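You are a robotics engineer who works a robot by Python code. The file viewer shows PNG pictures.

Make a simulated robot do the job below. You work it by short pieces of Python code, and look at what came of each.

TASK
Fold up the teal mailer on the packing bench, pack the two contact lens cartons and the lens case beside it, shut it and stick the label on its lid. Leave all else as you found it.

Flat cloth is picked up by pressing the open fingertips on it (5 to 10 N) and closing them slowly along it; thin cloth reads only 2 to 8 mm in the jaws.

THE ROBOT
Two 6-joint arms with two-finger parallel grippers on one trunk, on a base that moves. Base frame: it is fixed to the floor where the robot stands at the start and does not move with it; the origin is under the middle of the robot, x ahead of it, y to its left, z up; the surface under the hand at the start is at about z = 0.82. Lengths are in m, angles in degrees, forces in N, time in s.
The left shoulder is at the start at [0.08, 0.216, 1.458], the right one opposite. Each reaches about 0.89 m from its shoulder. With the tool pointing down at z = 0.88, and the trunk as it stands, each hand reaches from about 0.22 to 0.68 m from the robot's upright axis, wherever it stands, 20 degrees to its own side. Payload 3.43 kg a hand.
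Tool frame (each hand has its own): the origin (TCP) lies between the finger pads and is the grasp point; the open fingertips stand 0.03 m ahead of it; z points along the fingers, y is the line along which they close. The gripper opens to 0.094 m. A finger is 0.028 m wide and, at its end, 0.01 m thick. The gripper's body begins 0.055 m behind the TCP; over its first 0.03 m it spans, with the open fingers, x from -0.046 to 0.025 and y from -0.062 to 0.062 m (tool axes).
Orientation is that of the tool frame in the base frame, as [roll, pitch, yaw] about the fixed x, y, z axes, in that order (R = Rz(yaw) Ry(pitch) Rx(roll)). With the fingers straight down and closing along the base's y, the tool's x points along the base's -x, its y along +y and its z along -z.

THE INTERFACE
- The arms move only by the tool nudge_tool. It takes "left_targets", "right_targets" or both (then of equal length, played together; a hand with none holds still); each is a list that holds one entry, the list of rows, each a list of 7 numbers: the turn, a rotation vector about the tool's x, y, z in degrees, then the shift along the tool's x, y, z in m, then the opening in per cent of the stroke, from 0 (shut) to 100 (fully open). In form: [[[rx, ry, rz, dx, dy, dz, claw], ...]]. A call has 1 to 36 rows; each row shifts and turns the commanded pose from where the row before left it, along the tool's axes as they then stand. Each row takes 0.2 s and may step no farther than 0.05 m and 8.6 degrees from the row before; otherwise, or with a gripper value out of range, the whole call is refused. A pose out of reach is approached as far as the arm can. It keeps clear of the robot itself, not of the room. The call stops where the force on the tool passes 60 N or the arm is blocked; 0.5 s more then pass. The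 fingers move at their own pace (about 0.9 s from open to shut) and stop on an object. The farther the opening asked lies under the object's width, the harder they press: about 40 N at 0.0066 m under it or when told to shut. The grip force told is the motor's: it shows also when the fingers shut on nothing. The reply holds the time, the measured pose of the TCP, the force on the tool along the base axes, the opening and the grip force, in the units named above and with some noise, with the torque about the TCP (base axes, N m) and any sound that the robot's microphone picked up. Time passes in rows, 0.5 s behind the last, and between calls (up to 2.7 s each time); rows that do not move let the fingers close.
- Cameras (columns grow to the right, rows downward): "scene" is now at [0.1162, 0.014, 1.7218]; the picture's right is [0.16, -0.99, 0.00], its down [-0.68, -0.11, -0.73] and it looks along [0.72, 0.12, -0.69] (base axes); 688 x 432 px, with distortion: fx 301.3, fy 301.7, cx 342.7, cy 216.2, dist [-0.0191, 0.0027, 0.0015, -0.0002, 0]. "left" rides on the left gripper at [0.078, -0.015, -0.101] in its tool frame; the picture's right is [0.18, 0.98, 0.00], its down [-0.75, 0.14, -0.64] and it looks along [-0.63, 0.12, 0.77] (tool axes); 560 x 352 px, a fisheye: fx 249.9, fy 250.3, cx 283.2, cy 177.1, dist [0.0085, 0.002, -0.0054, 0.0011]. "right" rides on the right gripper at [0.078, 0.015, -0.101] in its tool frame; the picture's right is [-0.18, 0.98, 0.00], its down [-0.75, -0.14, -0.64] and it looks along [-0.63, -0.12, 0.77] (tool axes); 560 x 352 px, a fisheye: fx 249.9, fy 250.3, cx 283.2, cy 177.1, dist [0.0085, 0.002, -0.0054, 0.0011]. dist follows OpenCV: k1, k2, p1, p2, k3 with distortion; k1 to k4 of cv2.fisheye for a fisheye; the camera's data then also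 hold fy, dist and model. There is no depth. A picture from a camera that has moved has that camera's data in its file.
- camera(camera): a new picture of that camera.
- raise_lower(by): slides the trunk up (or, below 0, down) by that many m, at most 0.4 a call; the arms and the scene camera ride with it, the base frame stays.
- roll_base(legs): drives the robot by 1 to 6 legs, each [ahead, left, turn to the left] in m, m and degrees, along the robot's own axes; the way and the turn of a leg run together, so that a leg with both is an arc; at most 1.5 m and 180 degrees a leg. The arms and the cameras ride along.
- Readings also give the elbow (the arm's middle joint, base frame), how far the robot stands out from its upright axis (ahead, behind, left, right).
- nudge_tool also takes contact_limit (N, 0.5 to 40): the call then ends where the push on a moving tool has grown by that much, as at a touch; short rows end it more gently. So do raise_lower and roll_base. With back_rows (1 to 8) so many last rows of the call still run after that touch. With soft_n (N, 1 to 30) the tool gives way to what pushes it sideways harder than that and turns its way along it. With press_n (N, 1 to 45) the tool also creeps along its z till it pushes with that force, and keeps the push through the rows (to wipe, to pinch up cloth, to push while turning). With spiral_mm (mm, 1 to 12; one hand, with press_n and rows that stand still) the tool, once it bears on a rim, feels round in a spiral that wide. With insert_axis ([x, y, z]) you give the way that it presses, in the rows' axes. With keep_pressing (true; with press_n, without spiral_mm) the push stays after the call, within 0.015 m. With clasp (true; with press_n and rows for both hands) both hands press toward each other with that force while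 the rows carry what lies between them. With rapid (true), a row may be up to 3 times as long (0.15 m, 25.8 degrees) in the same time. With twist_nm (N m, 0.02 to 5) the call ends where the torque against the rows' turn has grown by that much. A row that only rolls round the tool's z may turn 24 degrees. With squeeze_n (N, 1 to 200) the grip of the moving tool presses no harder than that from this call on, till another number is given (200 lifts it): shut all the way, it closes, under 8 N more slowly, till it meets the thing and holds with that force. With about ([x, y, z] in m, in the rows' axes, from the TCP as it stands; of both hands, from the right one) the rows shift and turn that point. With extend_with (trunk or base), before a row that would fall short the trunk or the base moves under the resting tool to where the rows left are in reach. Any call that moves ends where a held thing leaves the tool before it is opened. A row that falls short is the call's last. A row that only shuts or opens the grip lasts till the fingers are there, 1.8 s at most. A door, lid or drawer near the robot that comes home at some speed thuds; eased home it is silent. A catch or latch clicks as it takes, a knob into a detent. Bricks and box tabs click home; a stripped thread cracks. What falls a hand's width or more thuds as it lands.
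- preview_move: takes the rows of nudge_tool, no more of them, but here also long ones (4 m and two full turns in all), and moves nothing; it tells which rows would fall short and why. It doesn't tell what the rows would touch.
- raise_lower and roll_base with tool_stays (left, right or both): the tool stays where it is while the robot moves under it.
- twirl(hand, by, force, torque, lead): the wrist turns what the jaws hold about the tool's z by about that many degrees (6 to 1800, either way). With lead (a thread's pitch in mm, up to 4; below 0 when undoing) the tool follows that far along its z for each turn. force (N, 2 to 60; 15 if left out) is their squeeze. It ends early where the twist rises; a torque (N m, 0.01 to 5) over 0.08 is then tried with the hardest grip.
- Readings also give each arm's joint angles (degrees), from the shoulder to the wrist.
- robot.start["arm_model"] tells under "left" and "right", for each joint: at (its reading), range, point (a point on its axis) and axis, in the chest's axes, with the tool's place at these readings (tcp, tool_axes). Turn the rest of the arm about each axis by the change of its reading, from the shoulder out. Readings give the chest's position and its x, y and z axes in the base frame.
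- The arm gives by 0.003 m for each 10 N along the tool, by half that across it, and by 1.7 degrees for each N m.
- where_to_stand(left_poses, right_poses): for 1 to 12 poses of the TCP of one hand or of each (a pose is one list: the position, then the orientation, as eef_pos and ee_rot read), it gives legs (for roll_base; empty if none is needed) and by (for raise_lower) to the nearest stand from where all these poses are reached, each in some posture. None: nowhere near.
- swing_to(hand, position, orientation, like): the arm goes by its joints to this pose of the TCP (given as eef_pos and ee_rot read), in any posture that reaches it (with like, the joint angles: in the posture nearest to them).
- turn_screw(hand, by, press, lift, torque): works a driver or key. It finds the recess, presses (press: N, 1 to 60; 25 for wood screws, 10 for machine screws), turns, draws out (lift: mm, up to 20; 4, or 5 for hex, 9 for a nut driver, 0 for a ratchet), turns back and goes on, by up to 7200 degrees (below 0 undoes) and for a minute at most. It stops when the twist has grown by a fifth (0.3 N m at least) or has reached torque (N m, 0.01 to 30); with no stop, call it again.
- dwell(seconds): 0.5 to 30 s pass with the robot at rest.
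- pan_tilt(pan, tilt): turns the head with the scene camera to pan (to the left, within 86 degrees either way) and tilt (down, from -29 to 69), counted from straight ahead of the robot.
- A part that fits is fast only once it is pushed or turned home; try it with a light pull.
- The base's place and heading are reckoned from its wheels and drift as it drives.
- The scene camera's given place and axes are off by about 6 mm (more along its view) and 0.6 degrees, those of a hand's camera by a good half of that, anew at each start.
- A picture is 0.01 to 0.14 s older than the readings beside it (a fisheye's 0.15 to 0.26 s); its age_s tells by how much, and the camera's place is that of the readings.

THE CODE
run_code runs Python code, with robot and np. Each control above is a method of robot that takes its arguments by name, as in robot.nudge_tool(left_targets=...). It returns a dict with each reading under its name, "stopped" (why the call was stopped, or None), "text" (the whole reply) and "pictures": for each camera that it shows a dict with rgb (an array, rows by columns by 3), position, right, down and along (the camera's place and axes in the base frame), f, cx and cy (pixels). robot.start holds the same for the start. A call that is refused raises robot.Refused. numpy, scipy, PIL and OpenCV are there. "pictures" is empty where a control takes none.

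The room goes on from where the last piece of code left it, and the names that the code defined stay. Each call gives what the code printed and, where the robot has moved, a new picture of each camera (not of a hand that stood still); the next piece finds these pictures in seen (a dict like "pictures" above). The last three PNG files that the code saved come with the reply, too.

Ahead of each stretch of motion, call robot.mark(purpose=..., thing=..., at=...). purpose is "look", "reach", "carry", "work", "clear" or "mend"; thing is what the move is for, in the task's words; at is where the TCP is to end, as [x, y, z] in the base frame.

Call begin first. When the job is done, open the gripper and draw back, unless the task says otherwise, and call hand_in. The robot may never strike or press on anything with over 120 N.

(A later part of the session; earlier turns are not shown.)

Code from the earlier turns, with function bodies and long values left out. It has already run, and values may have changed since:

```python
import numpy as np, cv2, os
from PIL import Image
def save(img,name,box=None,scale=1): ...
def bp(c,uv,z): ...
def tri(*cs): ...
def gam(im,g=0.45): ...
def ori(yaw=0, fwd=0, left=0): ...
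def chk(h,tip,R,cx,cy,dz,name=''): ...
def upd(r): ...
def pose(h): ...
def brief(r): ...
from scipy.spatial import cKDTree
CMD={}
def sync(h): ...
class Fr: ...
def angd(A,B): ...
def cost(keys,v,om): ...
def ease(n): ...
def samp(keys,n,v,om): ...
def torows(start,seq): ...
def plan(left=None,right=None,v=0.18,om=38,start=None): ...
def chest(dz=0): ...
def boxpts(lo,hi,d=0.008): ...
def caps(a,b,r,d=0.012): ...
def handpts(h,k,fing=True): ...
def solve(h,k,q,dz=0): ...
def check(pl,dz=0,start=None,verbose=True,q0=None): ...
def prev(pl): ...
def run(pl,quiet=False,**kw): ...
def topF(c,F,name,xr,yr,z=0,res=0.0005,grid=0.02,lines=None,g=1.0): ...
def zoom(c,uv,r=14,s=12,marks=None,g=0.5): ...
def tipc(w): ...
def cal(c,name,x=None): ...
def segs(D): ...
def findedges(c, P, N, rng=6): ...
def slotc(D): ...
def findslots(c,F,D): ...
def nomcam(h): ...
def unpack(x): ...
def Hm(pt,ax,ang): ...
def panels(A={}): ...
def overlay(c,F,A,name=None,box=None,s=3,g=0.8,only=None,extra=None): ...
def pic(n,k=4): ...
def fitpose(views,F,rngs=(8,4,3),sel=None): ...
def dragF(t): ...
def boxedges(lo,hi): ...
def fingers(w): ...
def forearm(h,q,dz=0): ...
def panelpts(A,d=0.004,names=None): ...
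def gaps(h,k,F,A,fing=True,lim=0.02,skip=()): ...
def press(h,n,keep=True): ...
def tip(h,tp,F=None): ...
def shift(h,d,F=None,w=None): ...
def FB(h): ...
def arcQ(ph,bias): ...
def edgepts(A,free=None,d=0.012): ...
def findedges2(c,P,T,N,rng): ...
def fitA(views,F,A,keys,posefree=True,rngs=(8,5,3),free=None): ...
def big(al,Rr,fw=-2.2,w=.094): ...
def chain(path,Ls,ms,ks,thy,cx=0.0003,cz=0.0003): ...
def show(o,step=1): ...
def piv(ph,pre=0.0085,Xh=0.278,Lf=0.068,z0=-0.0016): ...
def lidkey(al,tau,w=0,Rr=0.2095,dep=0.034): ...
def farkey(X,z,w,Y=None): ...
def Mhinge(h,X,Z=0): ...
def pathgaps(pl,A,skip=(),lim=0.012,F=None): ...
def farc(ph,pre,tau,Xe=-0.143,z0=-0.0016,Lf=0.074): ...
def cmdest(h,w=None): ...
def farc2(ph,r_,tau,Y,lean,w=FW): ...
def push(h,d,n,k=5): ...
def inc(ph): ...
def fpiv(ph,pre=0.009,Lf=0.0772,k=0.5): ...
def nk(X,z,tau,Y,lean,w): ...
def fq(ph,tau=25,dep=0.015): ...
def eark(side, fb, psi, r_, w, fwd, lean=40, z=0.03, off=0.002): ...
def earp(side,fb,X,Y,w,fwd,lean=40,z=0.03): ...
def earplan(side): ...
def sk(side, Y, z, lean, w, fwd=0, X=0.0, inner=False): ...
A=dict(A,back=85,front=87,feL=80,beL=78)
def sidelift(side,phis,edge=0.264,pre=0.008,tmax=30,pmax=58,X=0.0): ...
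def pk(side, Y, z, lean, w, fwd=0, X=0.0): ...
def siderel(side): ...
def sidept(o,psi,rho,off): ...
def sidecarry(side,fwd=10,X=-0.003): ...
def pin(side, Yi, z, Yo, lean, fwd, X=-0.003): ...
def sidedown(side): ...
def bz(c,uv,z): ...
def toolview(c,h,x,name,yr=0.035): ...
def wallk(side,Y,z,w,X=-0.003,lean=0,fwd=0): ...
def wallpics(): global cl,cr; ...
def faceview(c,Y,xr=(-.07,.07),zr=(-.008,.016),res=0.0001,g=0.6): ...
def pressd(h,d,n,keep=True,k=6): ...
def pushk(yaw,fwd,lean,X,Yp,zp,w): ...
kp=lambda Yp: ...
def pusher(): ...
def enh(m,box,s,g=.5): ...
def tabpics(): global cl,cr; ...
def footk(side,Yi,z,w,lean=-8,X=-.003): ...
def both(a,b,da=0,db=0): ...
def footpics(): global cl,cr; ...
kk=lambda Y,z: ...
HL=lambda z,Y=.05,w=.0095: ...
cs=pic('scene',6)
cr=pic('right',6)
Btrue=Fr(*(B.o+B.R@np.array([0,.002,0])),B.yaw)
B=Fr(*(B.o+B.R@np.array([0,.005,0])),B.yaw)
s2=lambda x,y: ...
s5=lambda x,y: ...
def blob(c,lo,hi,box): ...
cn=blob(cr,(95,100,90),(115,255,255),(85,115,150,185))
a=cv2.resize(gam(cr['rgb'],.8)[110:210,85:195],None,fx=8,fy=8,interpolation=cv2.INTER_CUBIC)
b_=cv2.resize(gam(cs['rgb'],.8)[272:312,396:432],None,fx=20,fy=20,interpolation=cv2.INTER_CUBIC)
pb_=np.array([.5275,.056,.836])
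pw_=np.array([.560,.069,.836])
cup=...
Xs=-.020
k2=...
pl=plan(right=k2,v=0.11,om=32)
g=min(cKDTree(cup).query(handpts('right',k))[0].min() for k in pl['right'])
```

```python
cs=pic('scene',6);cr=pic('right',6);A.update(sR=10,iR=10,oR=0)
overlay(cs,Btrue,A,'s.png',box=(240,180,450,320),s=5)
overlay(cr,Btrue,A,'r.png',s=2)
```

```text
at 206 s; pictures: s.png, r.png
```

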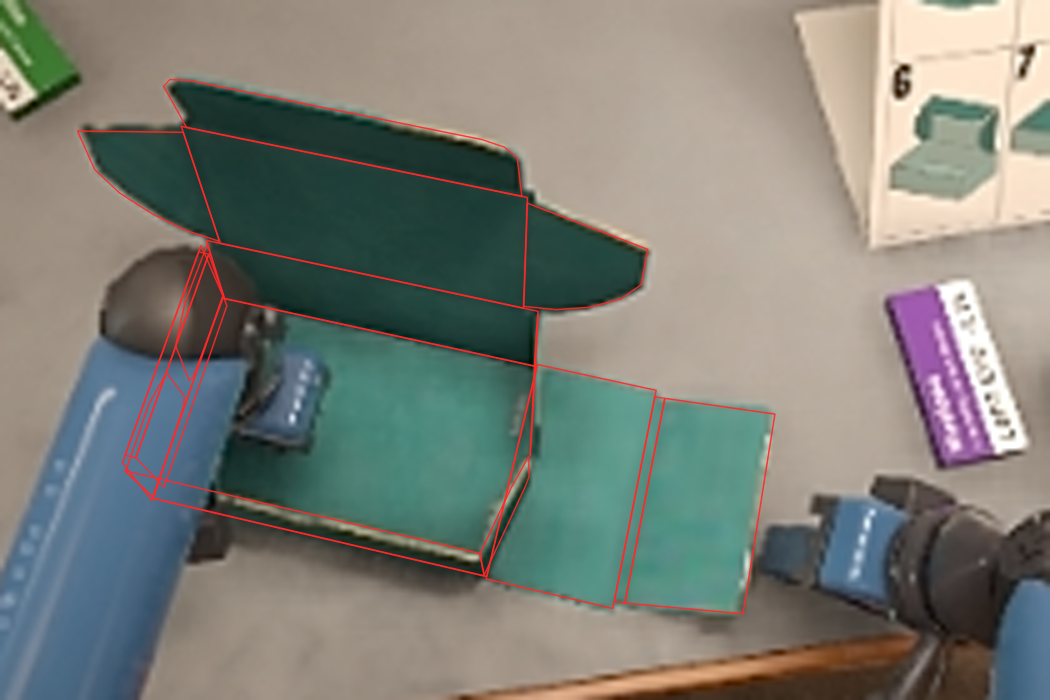

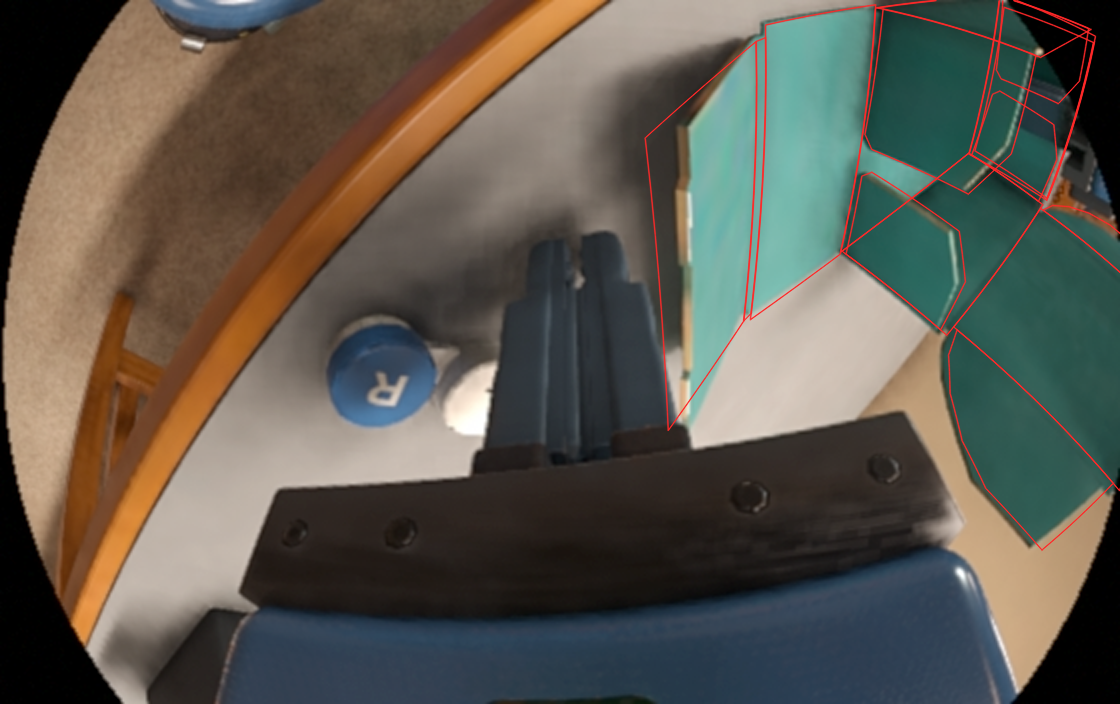

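```python
S2r=[(6,45,.053,30,.004),(20,47,.052,30,.014),(35,50,.050,30,.03),(50,54,.048,27,.048),(65,58,.046,23,.062),(80,62,.045,19,.07),(88,69,.044,15,.07),(88,82,.044,12,.07),(88,95,.044,10,.07)]
k3=[pk(-1,.256,.018,30,.002,10,-.016),pk(-1,.242,.031,30,.002,10,-.011)]
for i,(o,psi,rho,lean,w) in enumerate(S2r):
    p=sidept(o,psi,rho,.0075);k3.append(pk(-1,p[0],p[1],lean,w,10,-.003 if i else -.006))
pl=plan(right=k3,v=0.075,om=25);check(pl);prev(pl)
robot.mark(purpose='work',thing='mailer right side panel',at=[float(x) for x in k3[-1][0]])
r=run(pl);print(FB('right'),FB('left'))
```

```text
rows 17 hand gap (np.float64(0.05), 16) body z {'right': (np.float64(0.057), 0)} unreach [] dq {'right': 6} q end {'right': array([-39.,  -7.,   0., 103.,  -2., -82.,  53.])}
every row is in reach
t 209.7 stopped: None
  left [0.6374, 0.4265, 0.8534] [-179.8, 6.1, 164.3] F [-4.9, 4.2, 31.6] T [0.22, 0.44, -0.02] w 0.0093 0.0 q [-11.0, -7.6, 0.0, 90.0, 0.5, -76.4, -2.5]
  right [0.6026, 0.2792, 0.933] [169.5, 9.8, 162.7] F [0.6, -0.2, 1.9] T [0.11, -0.01, -0.04] w 0.0706 0.1 q [-38.4, -7.3, 0.0, 103.0, -1.3, -81.6, 52.5]
  >> right joints allow a turn about the tool's z of: [120.0, -220.0]
  chest z 1.4985
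  err right [-0.0002  0.0008  0.0015] 0.36
[ 0.6317 -0.0313  1.9   ] [-5.849   2.7276 31.6   ]
at 210 s; pictures: scene, right
```

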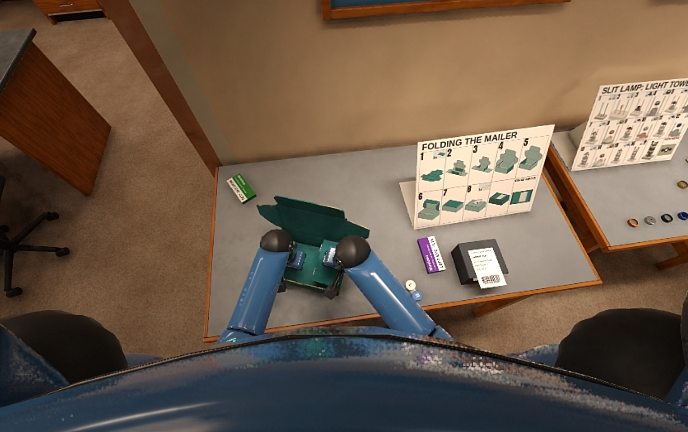

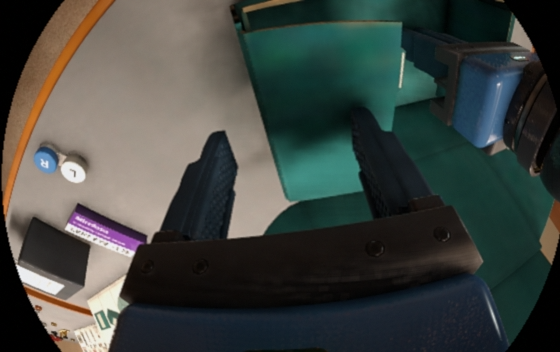

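```python
cs=pic('scene',6);cr=pic('right',6);cl=pic('left',6);A.update(oR=86,sR=48,iR=48,feR=90,beR=90)
overlay(cs,Btrue,A,'s.png',box=(240,180,450,320),s=5)
overlay(cr,Btrue,A,'r.png',s=2.4)
save(gam(cl['rgb'],.7),'l0.png',(0,40,200,300),4)
```

```text
at 210 s; pictures: s.png, r.png, l0.png
```

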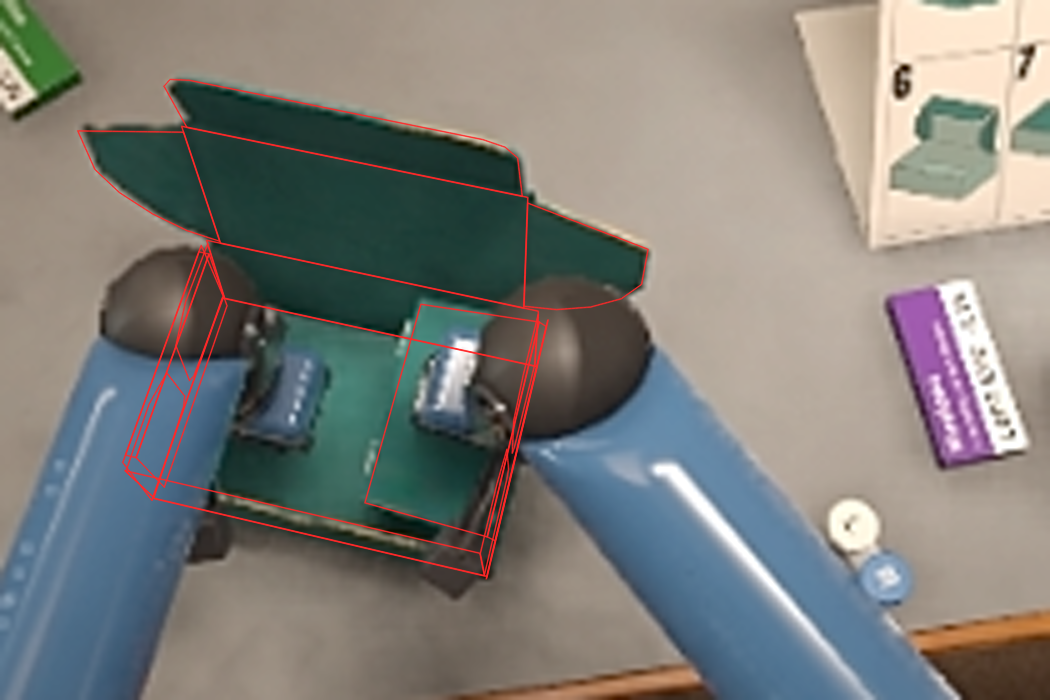

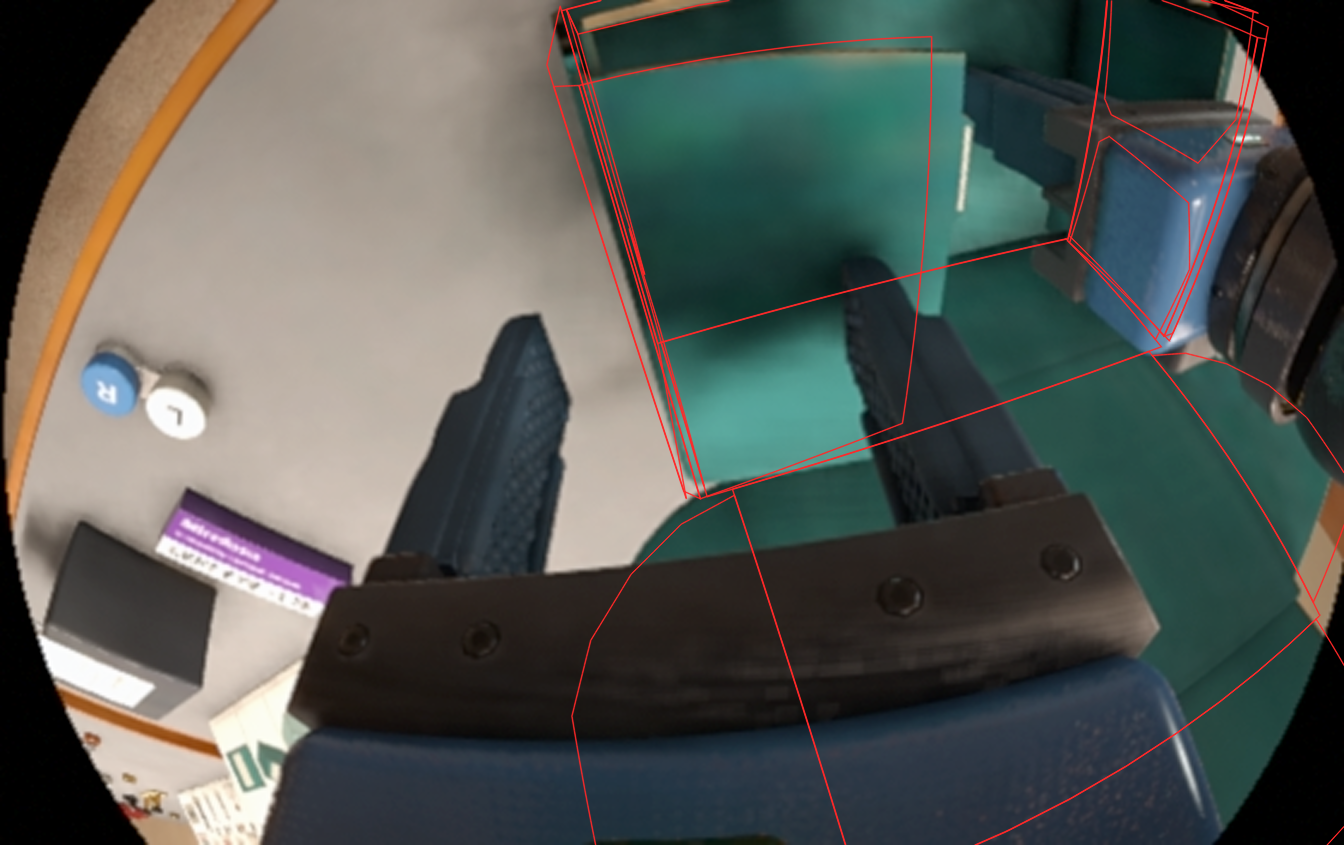

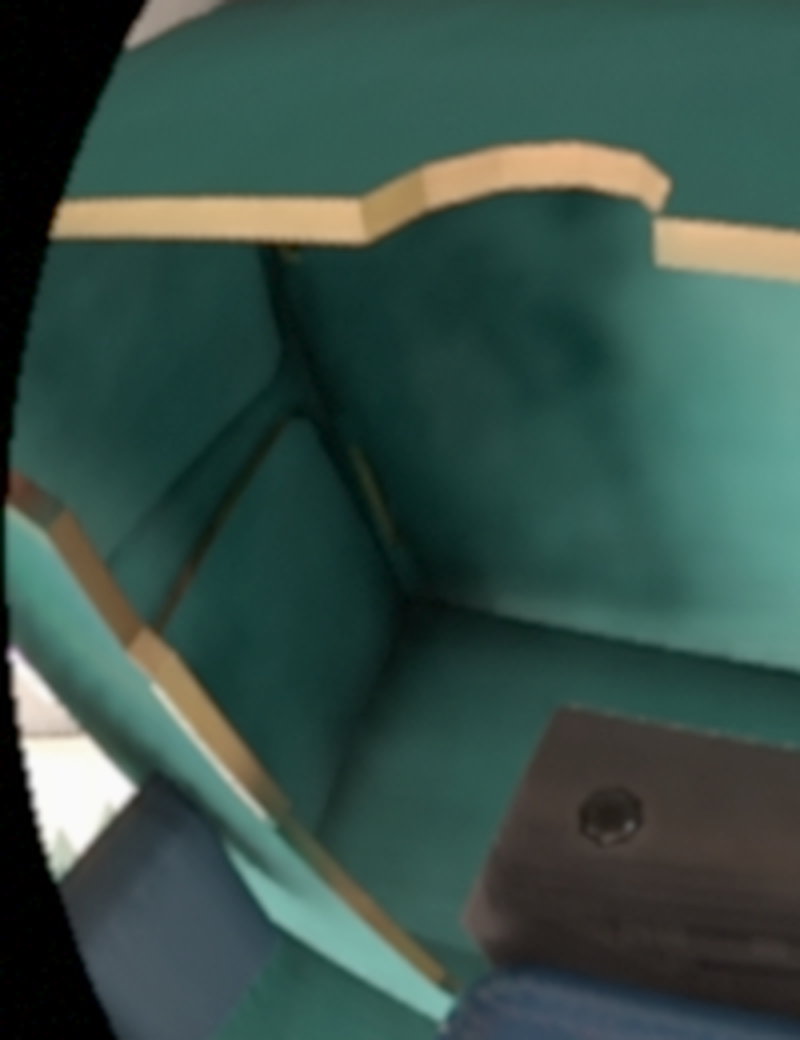

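```python
k4=[pin(-1,.0635,.072,.124,9,8),pin(-1,.066,.056,.1155,8,6),pin(-1,.069,.041,.113,5,4),pin(-1,.073,.028,.1135,1,2),pin(-1,.077,.020,.1155,-1.5,0)]
pl=plan(right=k4,v=0.04,om=25);check(pl);prev(pl)
robot.mark(purpose='work',thing='mailer right side panel',at=[float(x) for x in k4[-1][0]])
r=run(pl);print(FB('right'),FB('left'),k4[-1][2],tip('right',(0,k4[-1][2]/2,.03)))
```

```text
rows 9 hand gap (np.float64(0.038), 8) body z {'right': (np.float64(0.106), 8)} unreach [] dq {'right': 4} q end {'right': array([-38.,   4.,   0.,  81.,  -1., -86.,  52.])}
every row is in reach
t 211.9 stopped: None
  left [0.6374, 0.4264, 0.8534] [-179.9, 6.3, 164.3] F [-4.1, 3.6, 30.9] T [0.2, 0.42, -0.04] w 0.0093 0.1 q [-11.0, -7.5, 0.0, 89.9, 0.4, -76.3, -2.5]
  right [0.6101, 0.2868, 0.8723] [-179.0, 0.1, 164.4] F [-1.2, -2.3, 3.1] T [0.1, -0.06, -0.08] w 0.0376 2.4 q [-38.3, 3.7, 0.0, 81.4, -0.6, -86.0, 51.5]
  >> right joints allow a turn about the tool's z of: [120.0, -220.0]
  chest z 1.4985
  err right [-0.0002  0.0008  0.0001] 0.51
[-0.5373 -2.538   3.1   ] [-4.9171  2.3648 30.9   ] 0.03851319751089842 [-0.0033 -0.076   0.0203]
at 212 s; pictures: scene, right
```

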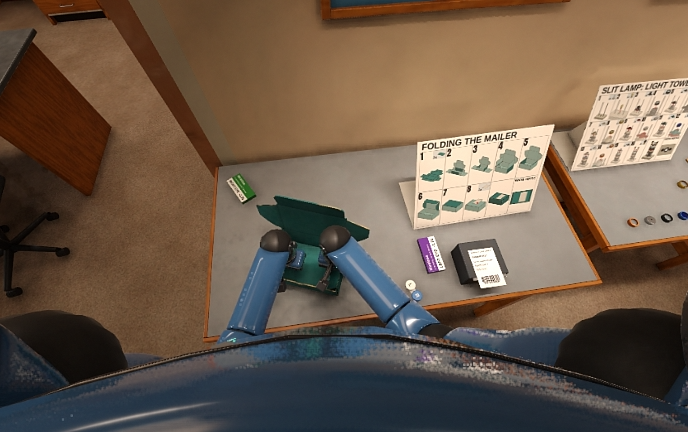

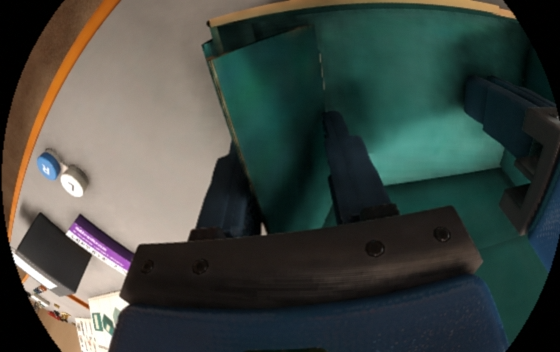

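```python
def footpicsR(box=(190,0,370,180)):
    global cl,cr
    cl=pic('left',16);cr=pic('right',12)
    Image.fromarray(faceview(cl,-.104,zr=(-.02,.016),g=.5)).save('f.png')
    save(gam(cr['rgb'],0.5),'r0.png',box,6)
footpicsR()
```

```text
at 212 s; pictures: f.png, r0.png
```

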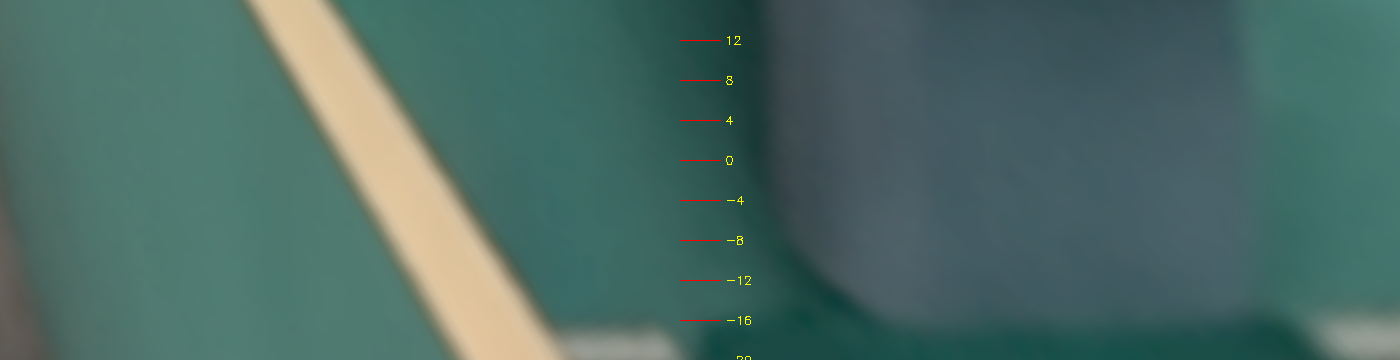

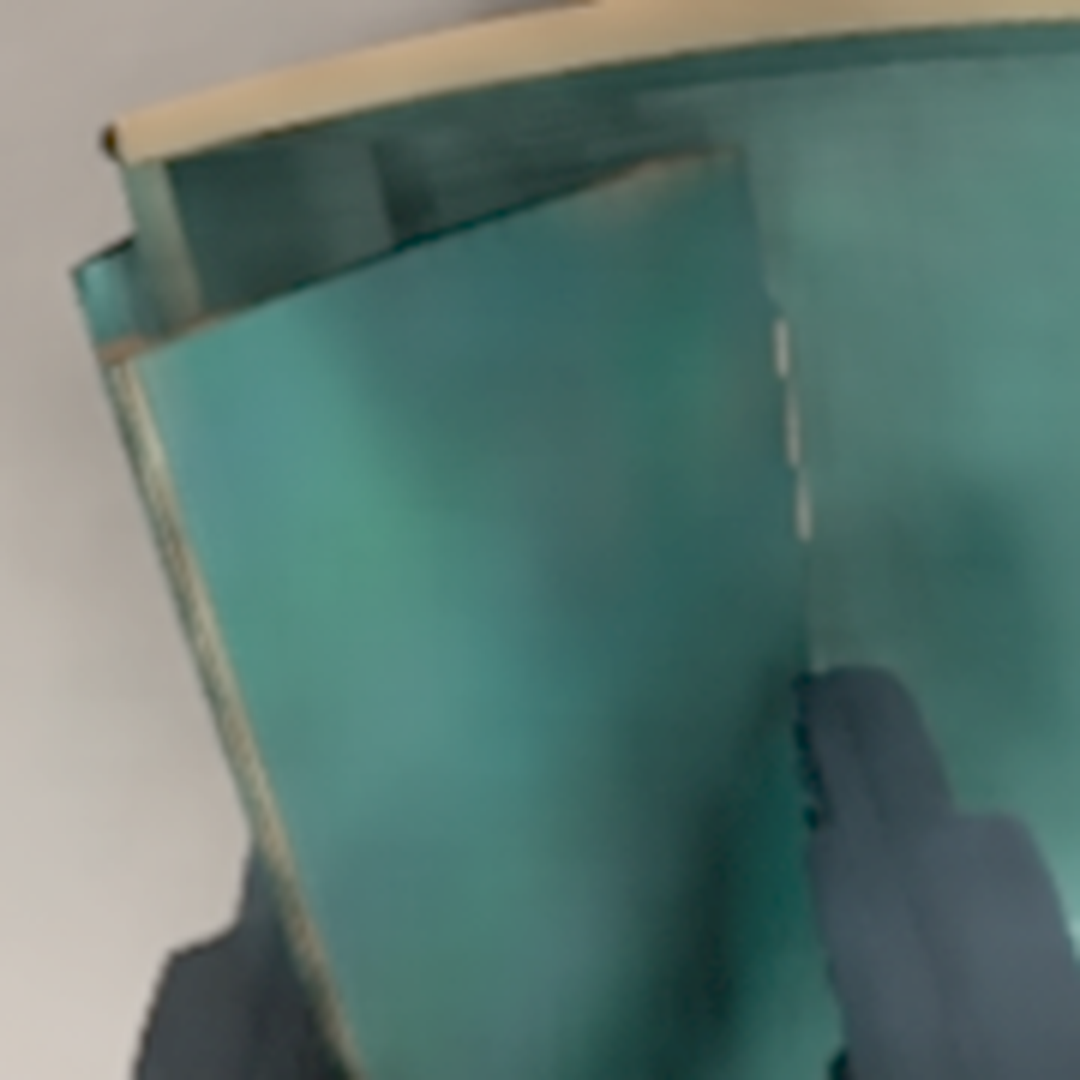

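```python
kA=[pin(-1,.088,.020,.1135,-1,0),wallk(-1,.1065,.020,.010)]
a=plan(right=kA,v=0.03)['right']+[kA[-1]]*3
a+=[wallk(-1,.1062,.020,.018),wallk(-1,.1062,.024,.018),wallk(-1,.1062,.038,.018),wallk(-1,.1062,.051,.018),wallk(-1,.1065,.0565,.018),wallk(-1,.1065,.0565,.0045),wallk(-1,.1065,.0565,.0045)]
pl={'right':a};check(pl)
robot.mark(purpose='work',thing='mailer right side wall',at=[float(x) for x in a[-1][0]])
r=run(pl);print(FB('right'),FB('left'),tip('right',(0,0,.03)))
```

```text
rows 12 hand gap (np.float64(0.045), 0) body z {'right': (np.float64(0.106), 0)} unreach [] dq {'right': 3} q end {'right': array([-37.,   1.,   0.,  91.,   0., -92.,  50.])}
t 214.9 stopped: None
  left [0.6384, 0.4251, 0.8534] [-179.8, 6.3, 164.3] F [-4.1, 4.3, 32.1] T [0.22, 0.46, -0.03] w 0.0093 0.0 q [-11.0, -7.6, 0.0, 89.9, 0.5, -76.4, -2.4]
  right [0.6074, 0.2762, 0.9083] [179.8, 0.4, 164.2] F [0.9, -0.7, 2.2] T [0.0, -0.09, -0.24] w 0.0105 25.7 q [-36.9, 1.0, 0.0, 91.2, -0.1, -91.9, 50.3]
  >> right joints allow a turn about the tool's z of: [120.0, -220.0]
  chest z 1.4985
  err right [0.0001 0.0009 0.0001] 0.49
[ 1.0551 -0.4322  2.2   ] [-5.1053  3.039  32.1   ] [-0.0029 -0.1056  0.0566]
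at 215 s; pictures: scene, right
```

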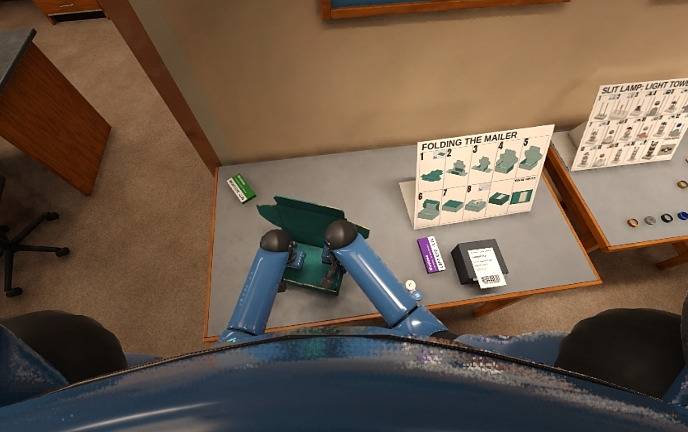

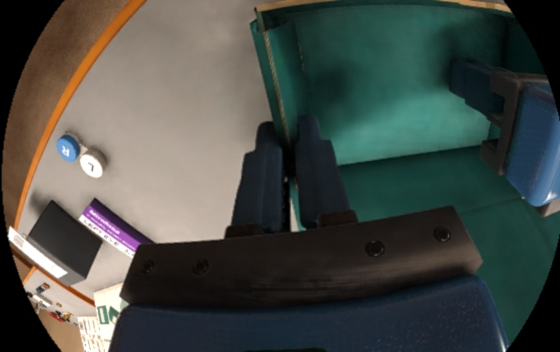

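```python
def footpicsR(box=(200,0,350,180)):
    global cl,cr
    cl=pic('left',16);cr=pic('right',12)
    Image.fromarray(faceview(cl,-.104,zr=(-.012,.016),g=.5)).save('f.png')
    save(gam(cr['rgb'],0.5),'r0.png',box,6)
footpicsR()
```

```text
at 216 s; pictures: f.png, r0.png
```

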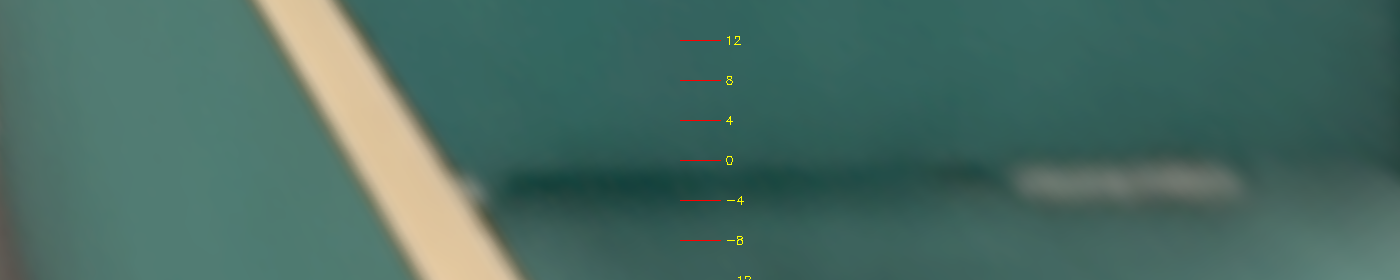

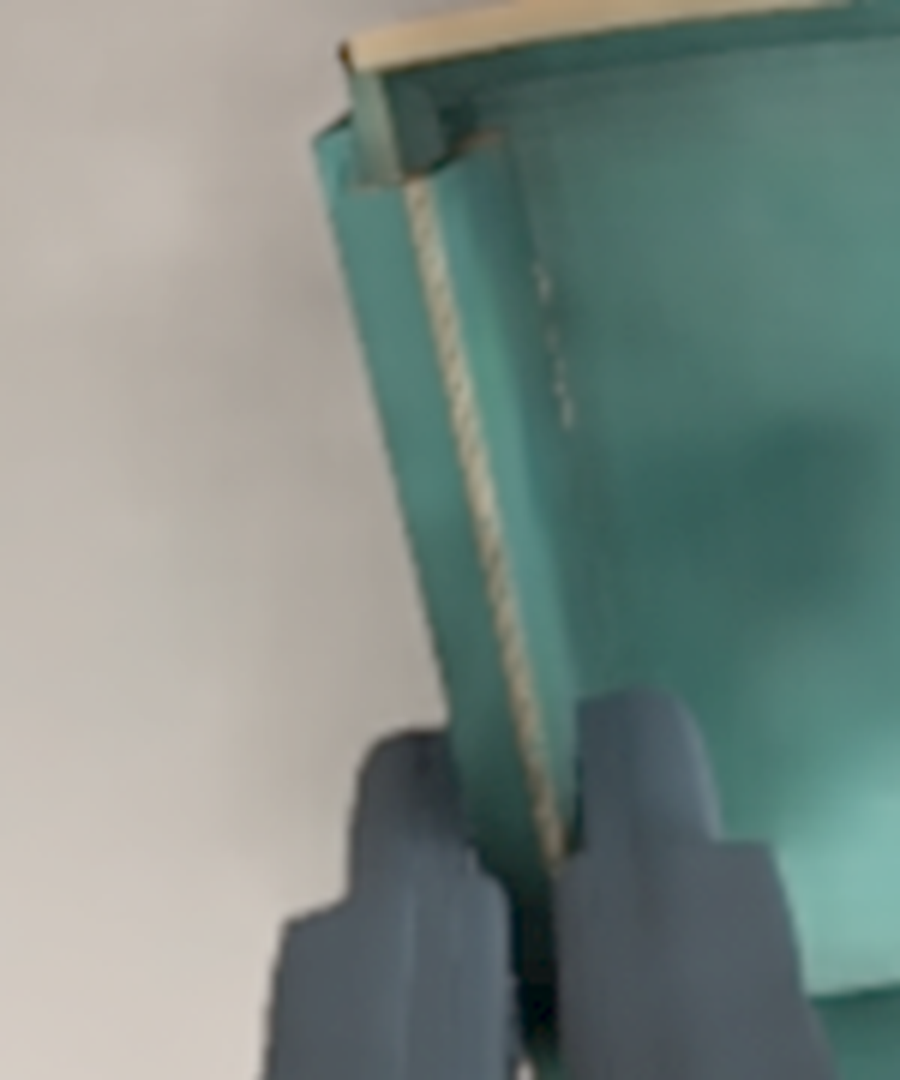

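```python
B=Fr(*B.o,-16.2);Btrue=Fr(*Btrue.o,-16.2)
p,R=pose('right');c=B.inv(p)
k=wallk(-1,-c[1]+.0005,.055,0.0,X=c[0])
r=run({'right':[k,k]});print(FB('right'),tip('right',(0,0,.03)))
```

```text
t 217.0 stopped: None
  left [0.6384, 0.425, 0.8534] [-180.0, 6.3, 164.3] F [-3.4, 5.1, 30.9] T [0.25, 0.45, -0.05] w 0.0093 0.0 q [-10.9, -7.5, 0.0, 89.9, 0.4, -76.3, -2.5]
  right [0.6066, 0.2743, 0.9078] [-179.9, 0.3, 164.1] F [-0.7, -4.8, 6.1] T [-0.16, -0.09, -0.11] w 0.0079 39.8 q [-36.8, 1.1, 0.0, 90.9, -0.1, -92.1, 50.3]
  >> right joints allow a turn about the tool's z of: [120.0, -220.0]
  chest z 1.4987
  err right [-0.0007 -0.0014  0.0011] 0.44
[ 0.667  -4.8047  6.1   ] [-0.0021 -0.1078  0.0561]
at 217 s; pictures: scene
```

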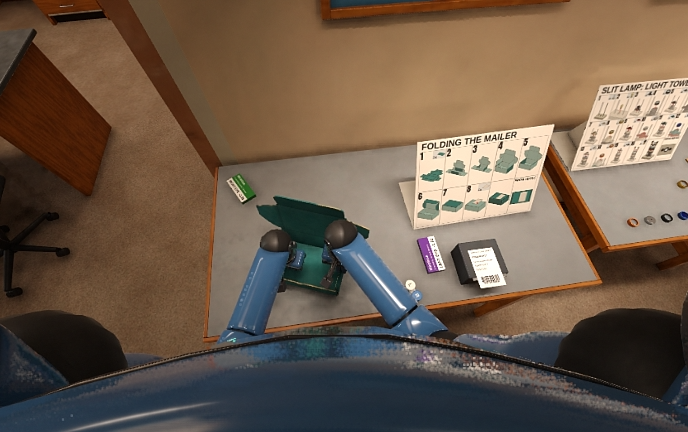

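```python
footpicsR()
```

```text
at 217 s; pictures: f.png, r0.png
```

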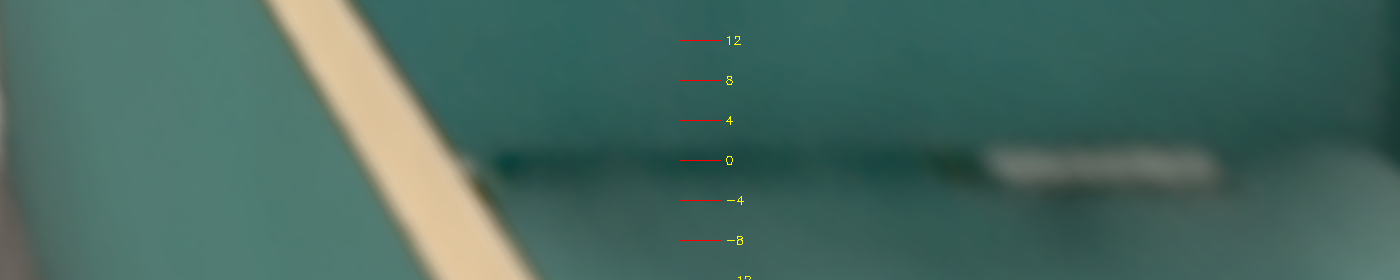

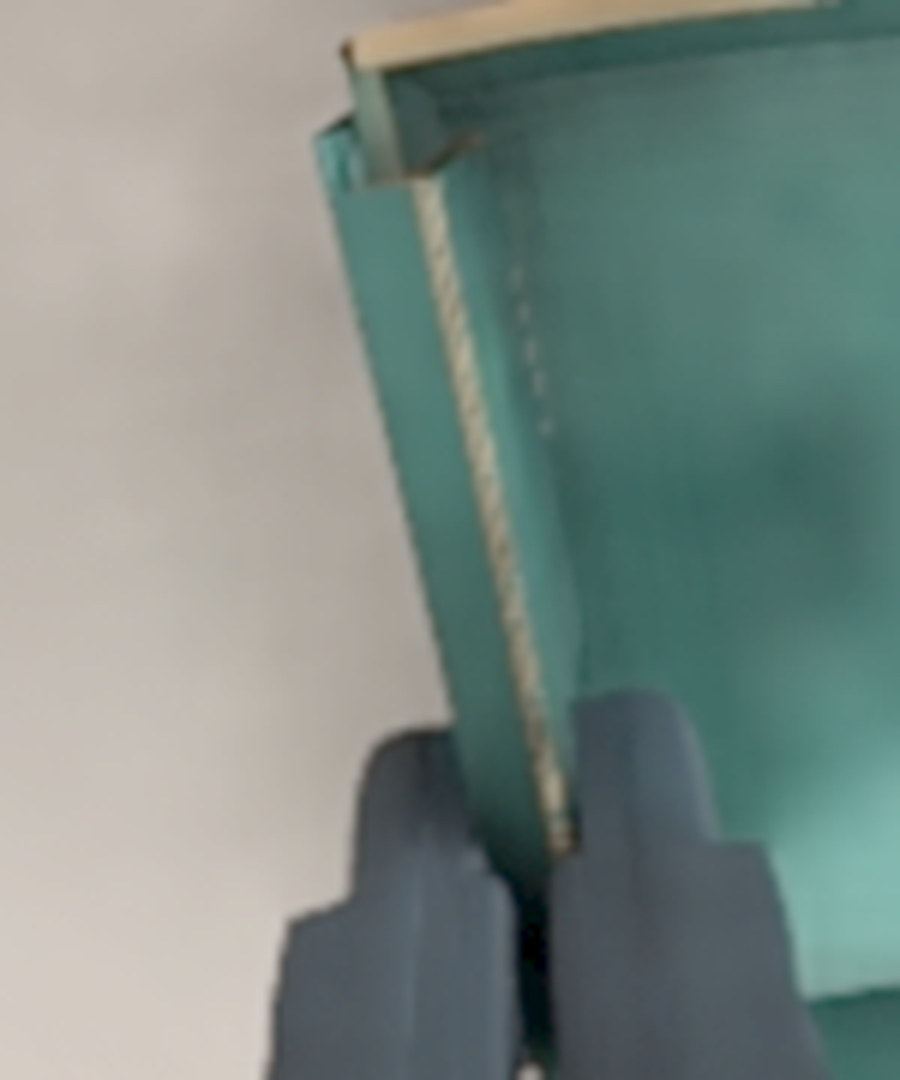

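```python
def pressq(h,n,sq,k=4):
    R=CMD[h][1];ax=[float(v) for v in R.T@[0,0,-1]];row=[0,0,0,0,0,0,0]
    r=upd(robot.nudge_tool(**{h+'_targets':[[row]*k]},press_n=n,keep_pressing=True,insert_axis=ax,squeeze_n=sq));brief(r);print(FB(h),tip(h,(0,0,.03)));return r
robot.mark(purpose='work',thing='mailer right side wall',at=[float(x) for x in CMD['right'][0]-[0,0,.005]])
r=pressq('right',42,26)
if 'click' not in r['text']: r=pressq('right',42,10)
```

```text
t 218.7 stopped: None
  left [0.6382, 0.425, 0.8535] [179.8, 6.5, 164.3] F [-0.2, 5.1, 30.8] T [0.25, 0.3, -0.04] w 0.0093 0.0 q [-10.9, -7.5, 0.0, 89.7, 0.3, -75.8, -2.5]
  right [0.6058, 0.2737, 0.903] [-179.9, 0.3, 164.0] F [-4.9, -10.1, 33.3] T [-0.4, 0.12, 0.0] w 0.0081 22.2 q [-36.7, 1.5, 0.0, 89.6, 0.0, -91.2, 50.3]
  >> right joints allow a turn about the tool's z of: [120.0, -220.0]
  chest z 1.4992
[ -1.8876 -11.066   33.3   ] [-0.0027 -0.1086  0.0513]
t 219.7 stopped: None
  left [0.6381, 0.425, 0.8535] [180.0, 6.7, 164.3] F [-0.1, 5.4, 30.5] T [0.25, 0.29, -0.04] w 0.0093 0.0 q [-10.9, -7.5, 0.0, 89.6, 0.3, -75.7, -2.5]
  right [0.6076, 0.2749, 0.9006] [179.8, 0.4, 164.0] F [-3.8, -10.5, 40.1] T [-0.21, 0.14, 0.0] w 0.0095 12.6 q [-36.7, 1.5, 0.0, 89.0, -0.1, -90.4, 50.3]
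  >> right joints allow a turn about the tool's z of: [120.0, -220.0]
  >> heard: click, click
  chest z 1.4993
[ -0.7197 -11.1432  40.1   ] [-0.0013 -0.1068  0.0489]
at 220 s; pictures: scene, right
```

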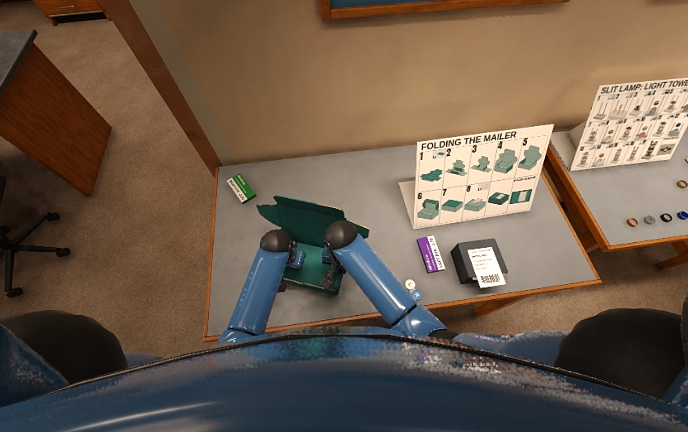

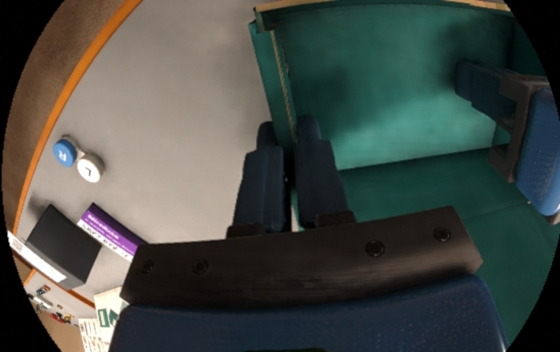

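```python
footpicsR()
```

```text
at 220 s; pictures: f.png, r0.png
```

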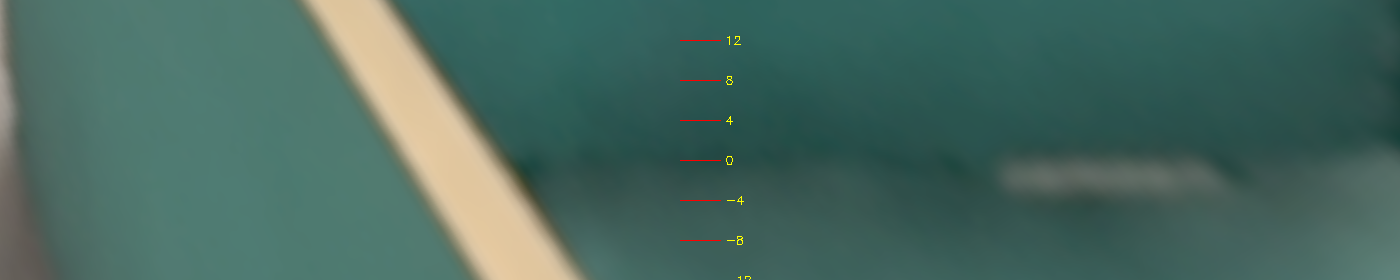

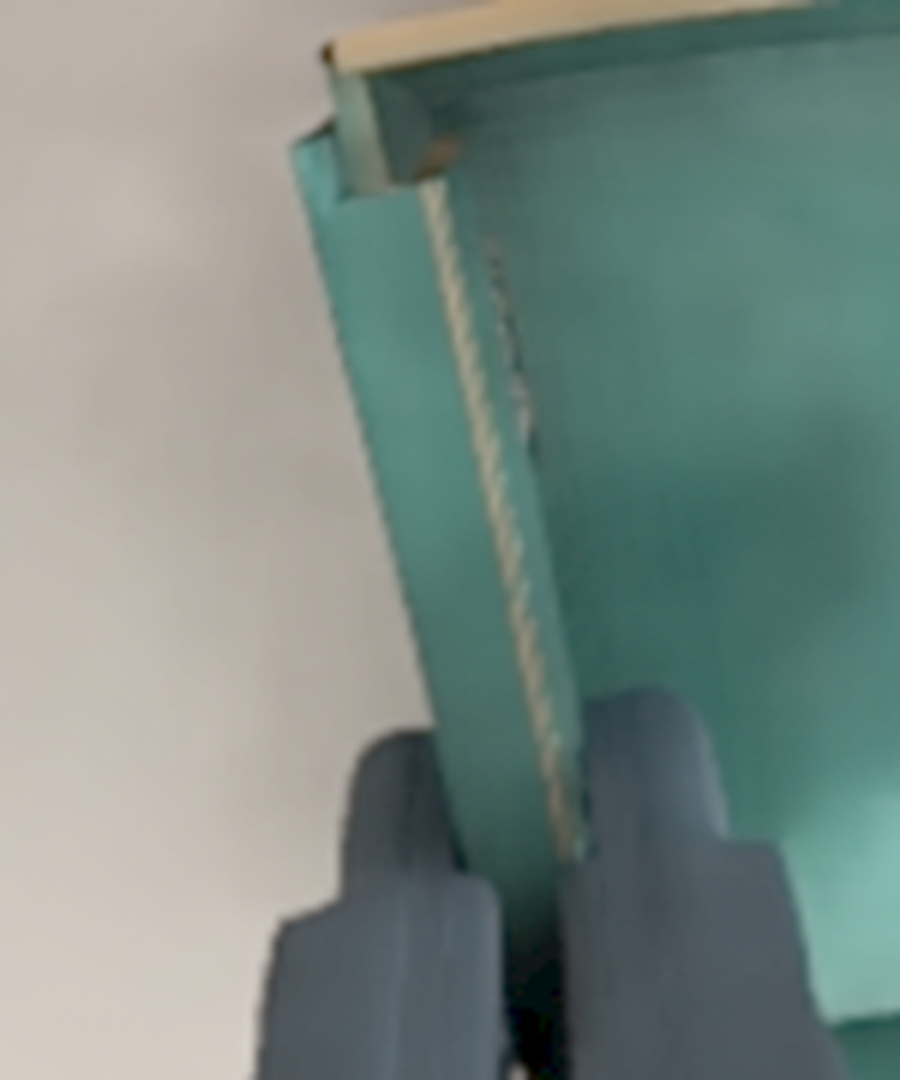

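```python
A.update(oR=90,sR=90,iR=90,feR=90,beR=90)
cs=pic('scene',20);cr=pic('right',12)
a=cv2.resize(gam(cs['rgb'],.8)[165:213,216:268],None,fx=14,fy=14,interpolation=cv2.INTER_CUBIC)
b_=cv2.resize(gam(cs['rgb'],.8)[230:278,405:457],None,fx=14,fy=14,interpolation=cv2.INTER_CUBIC)
Image.fromarray(np.hstack([a,b_])).save('s.png')
save(gam(cr['rgb'],.7),'r0.png',(0,120,160,290),7)
for k,v in robot.start['arm_model']['left'].items(): print(k,v)
```

```text
at [33.6, -4.61, 0.0, 118.22, -0.01, -113.6, -33.62]
range [[-107.0, 107.0], [-66.0, 124.0], [0.0, 0.0], [2.0, 147.0], [-164.0, 164.0], [-115.0, 115.0], [-172.0, 172.0]]
point [[0.0797, 0.2155, 0.1021], [0.0797, 0.2155, 0.0002], [0.0725, 0.2107, -0.1081], [0.0863, 0.2198, -0.364], [0.1762, 0.2796, -0.3572], [0.341, 0.3891, -0.2707], [0.341, 0.3891, -0.3407]]
axis [[-0.0002, -0.0001, 1.0], [0.5534, -0.8329, 0.0], [0.0, 0.0, 0.0], [0.5534, -0.8329, 0.0], [-0.7631, -0.507, -0.4007], [0.5535, -0.8329, -0.0002], [-0.0002, -0.0003, 1.0]]
slides [False, False, False, False, False, False, False]
tcp [0.341, 0.3891, -0.4757]
tool_axes [[-1.0, 0.0003, -0.0002], [0.0003, 1.0, 0.0003], [0.0002, 0.0003, -1.0]]
at 220 s; pictures: s.png, r0.png
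```

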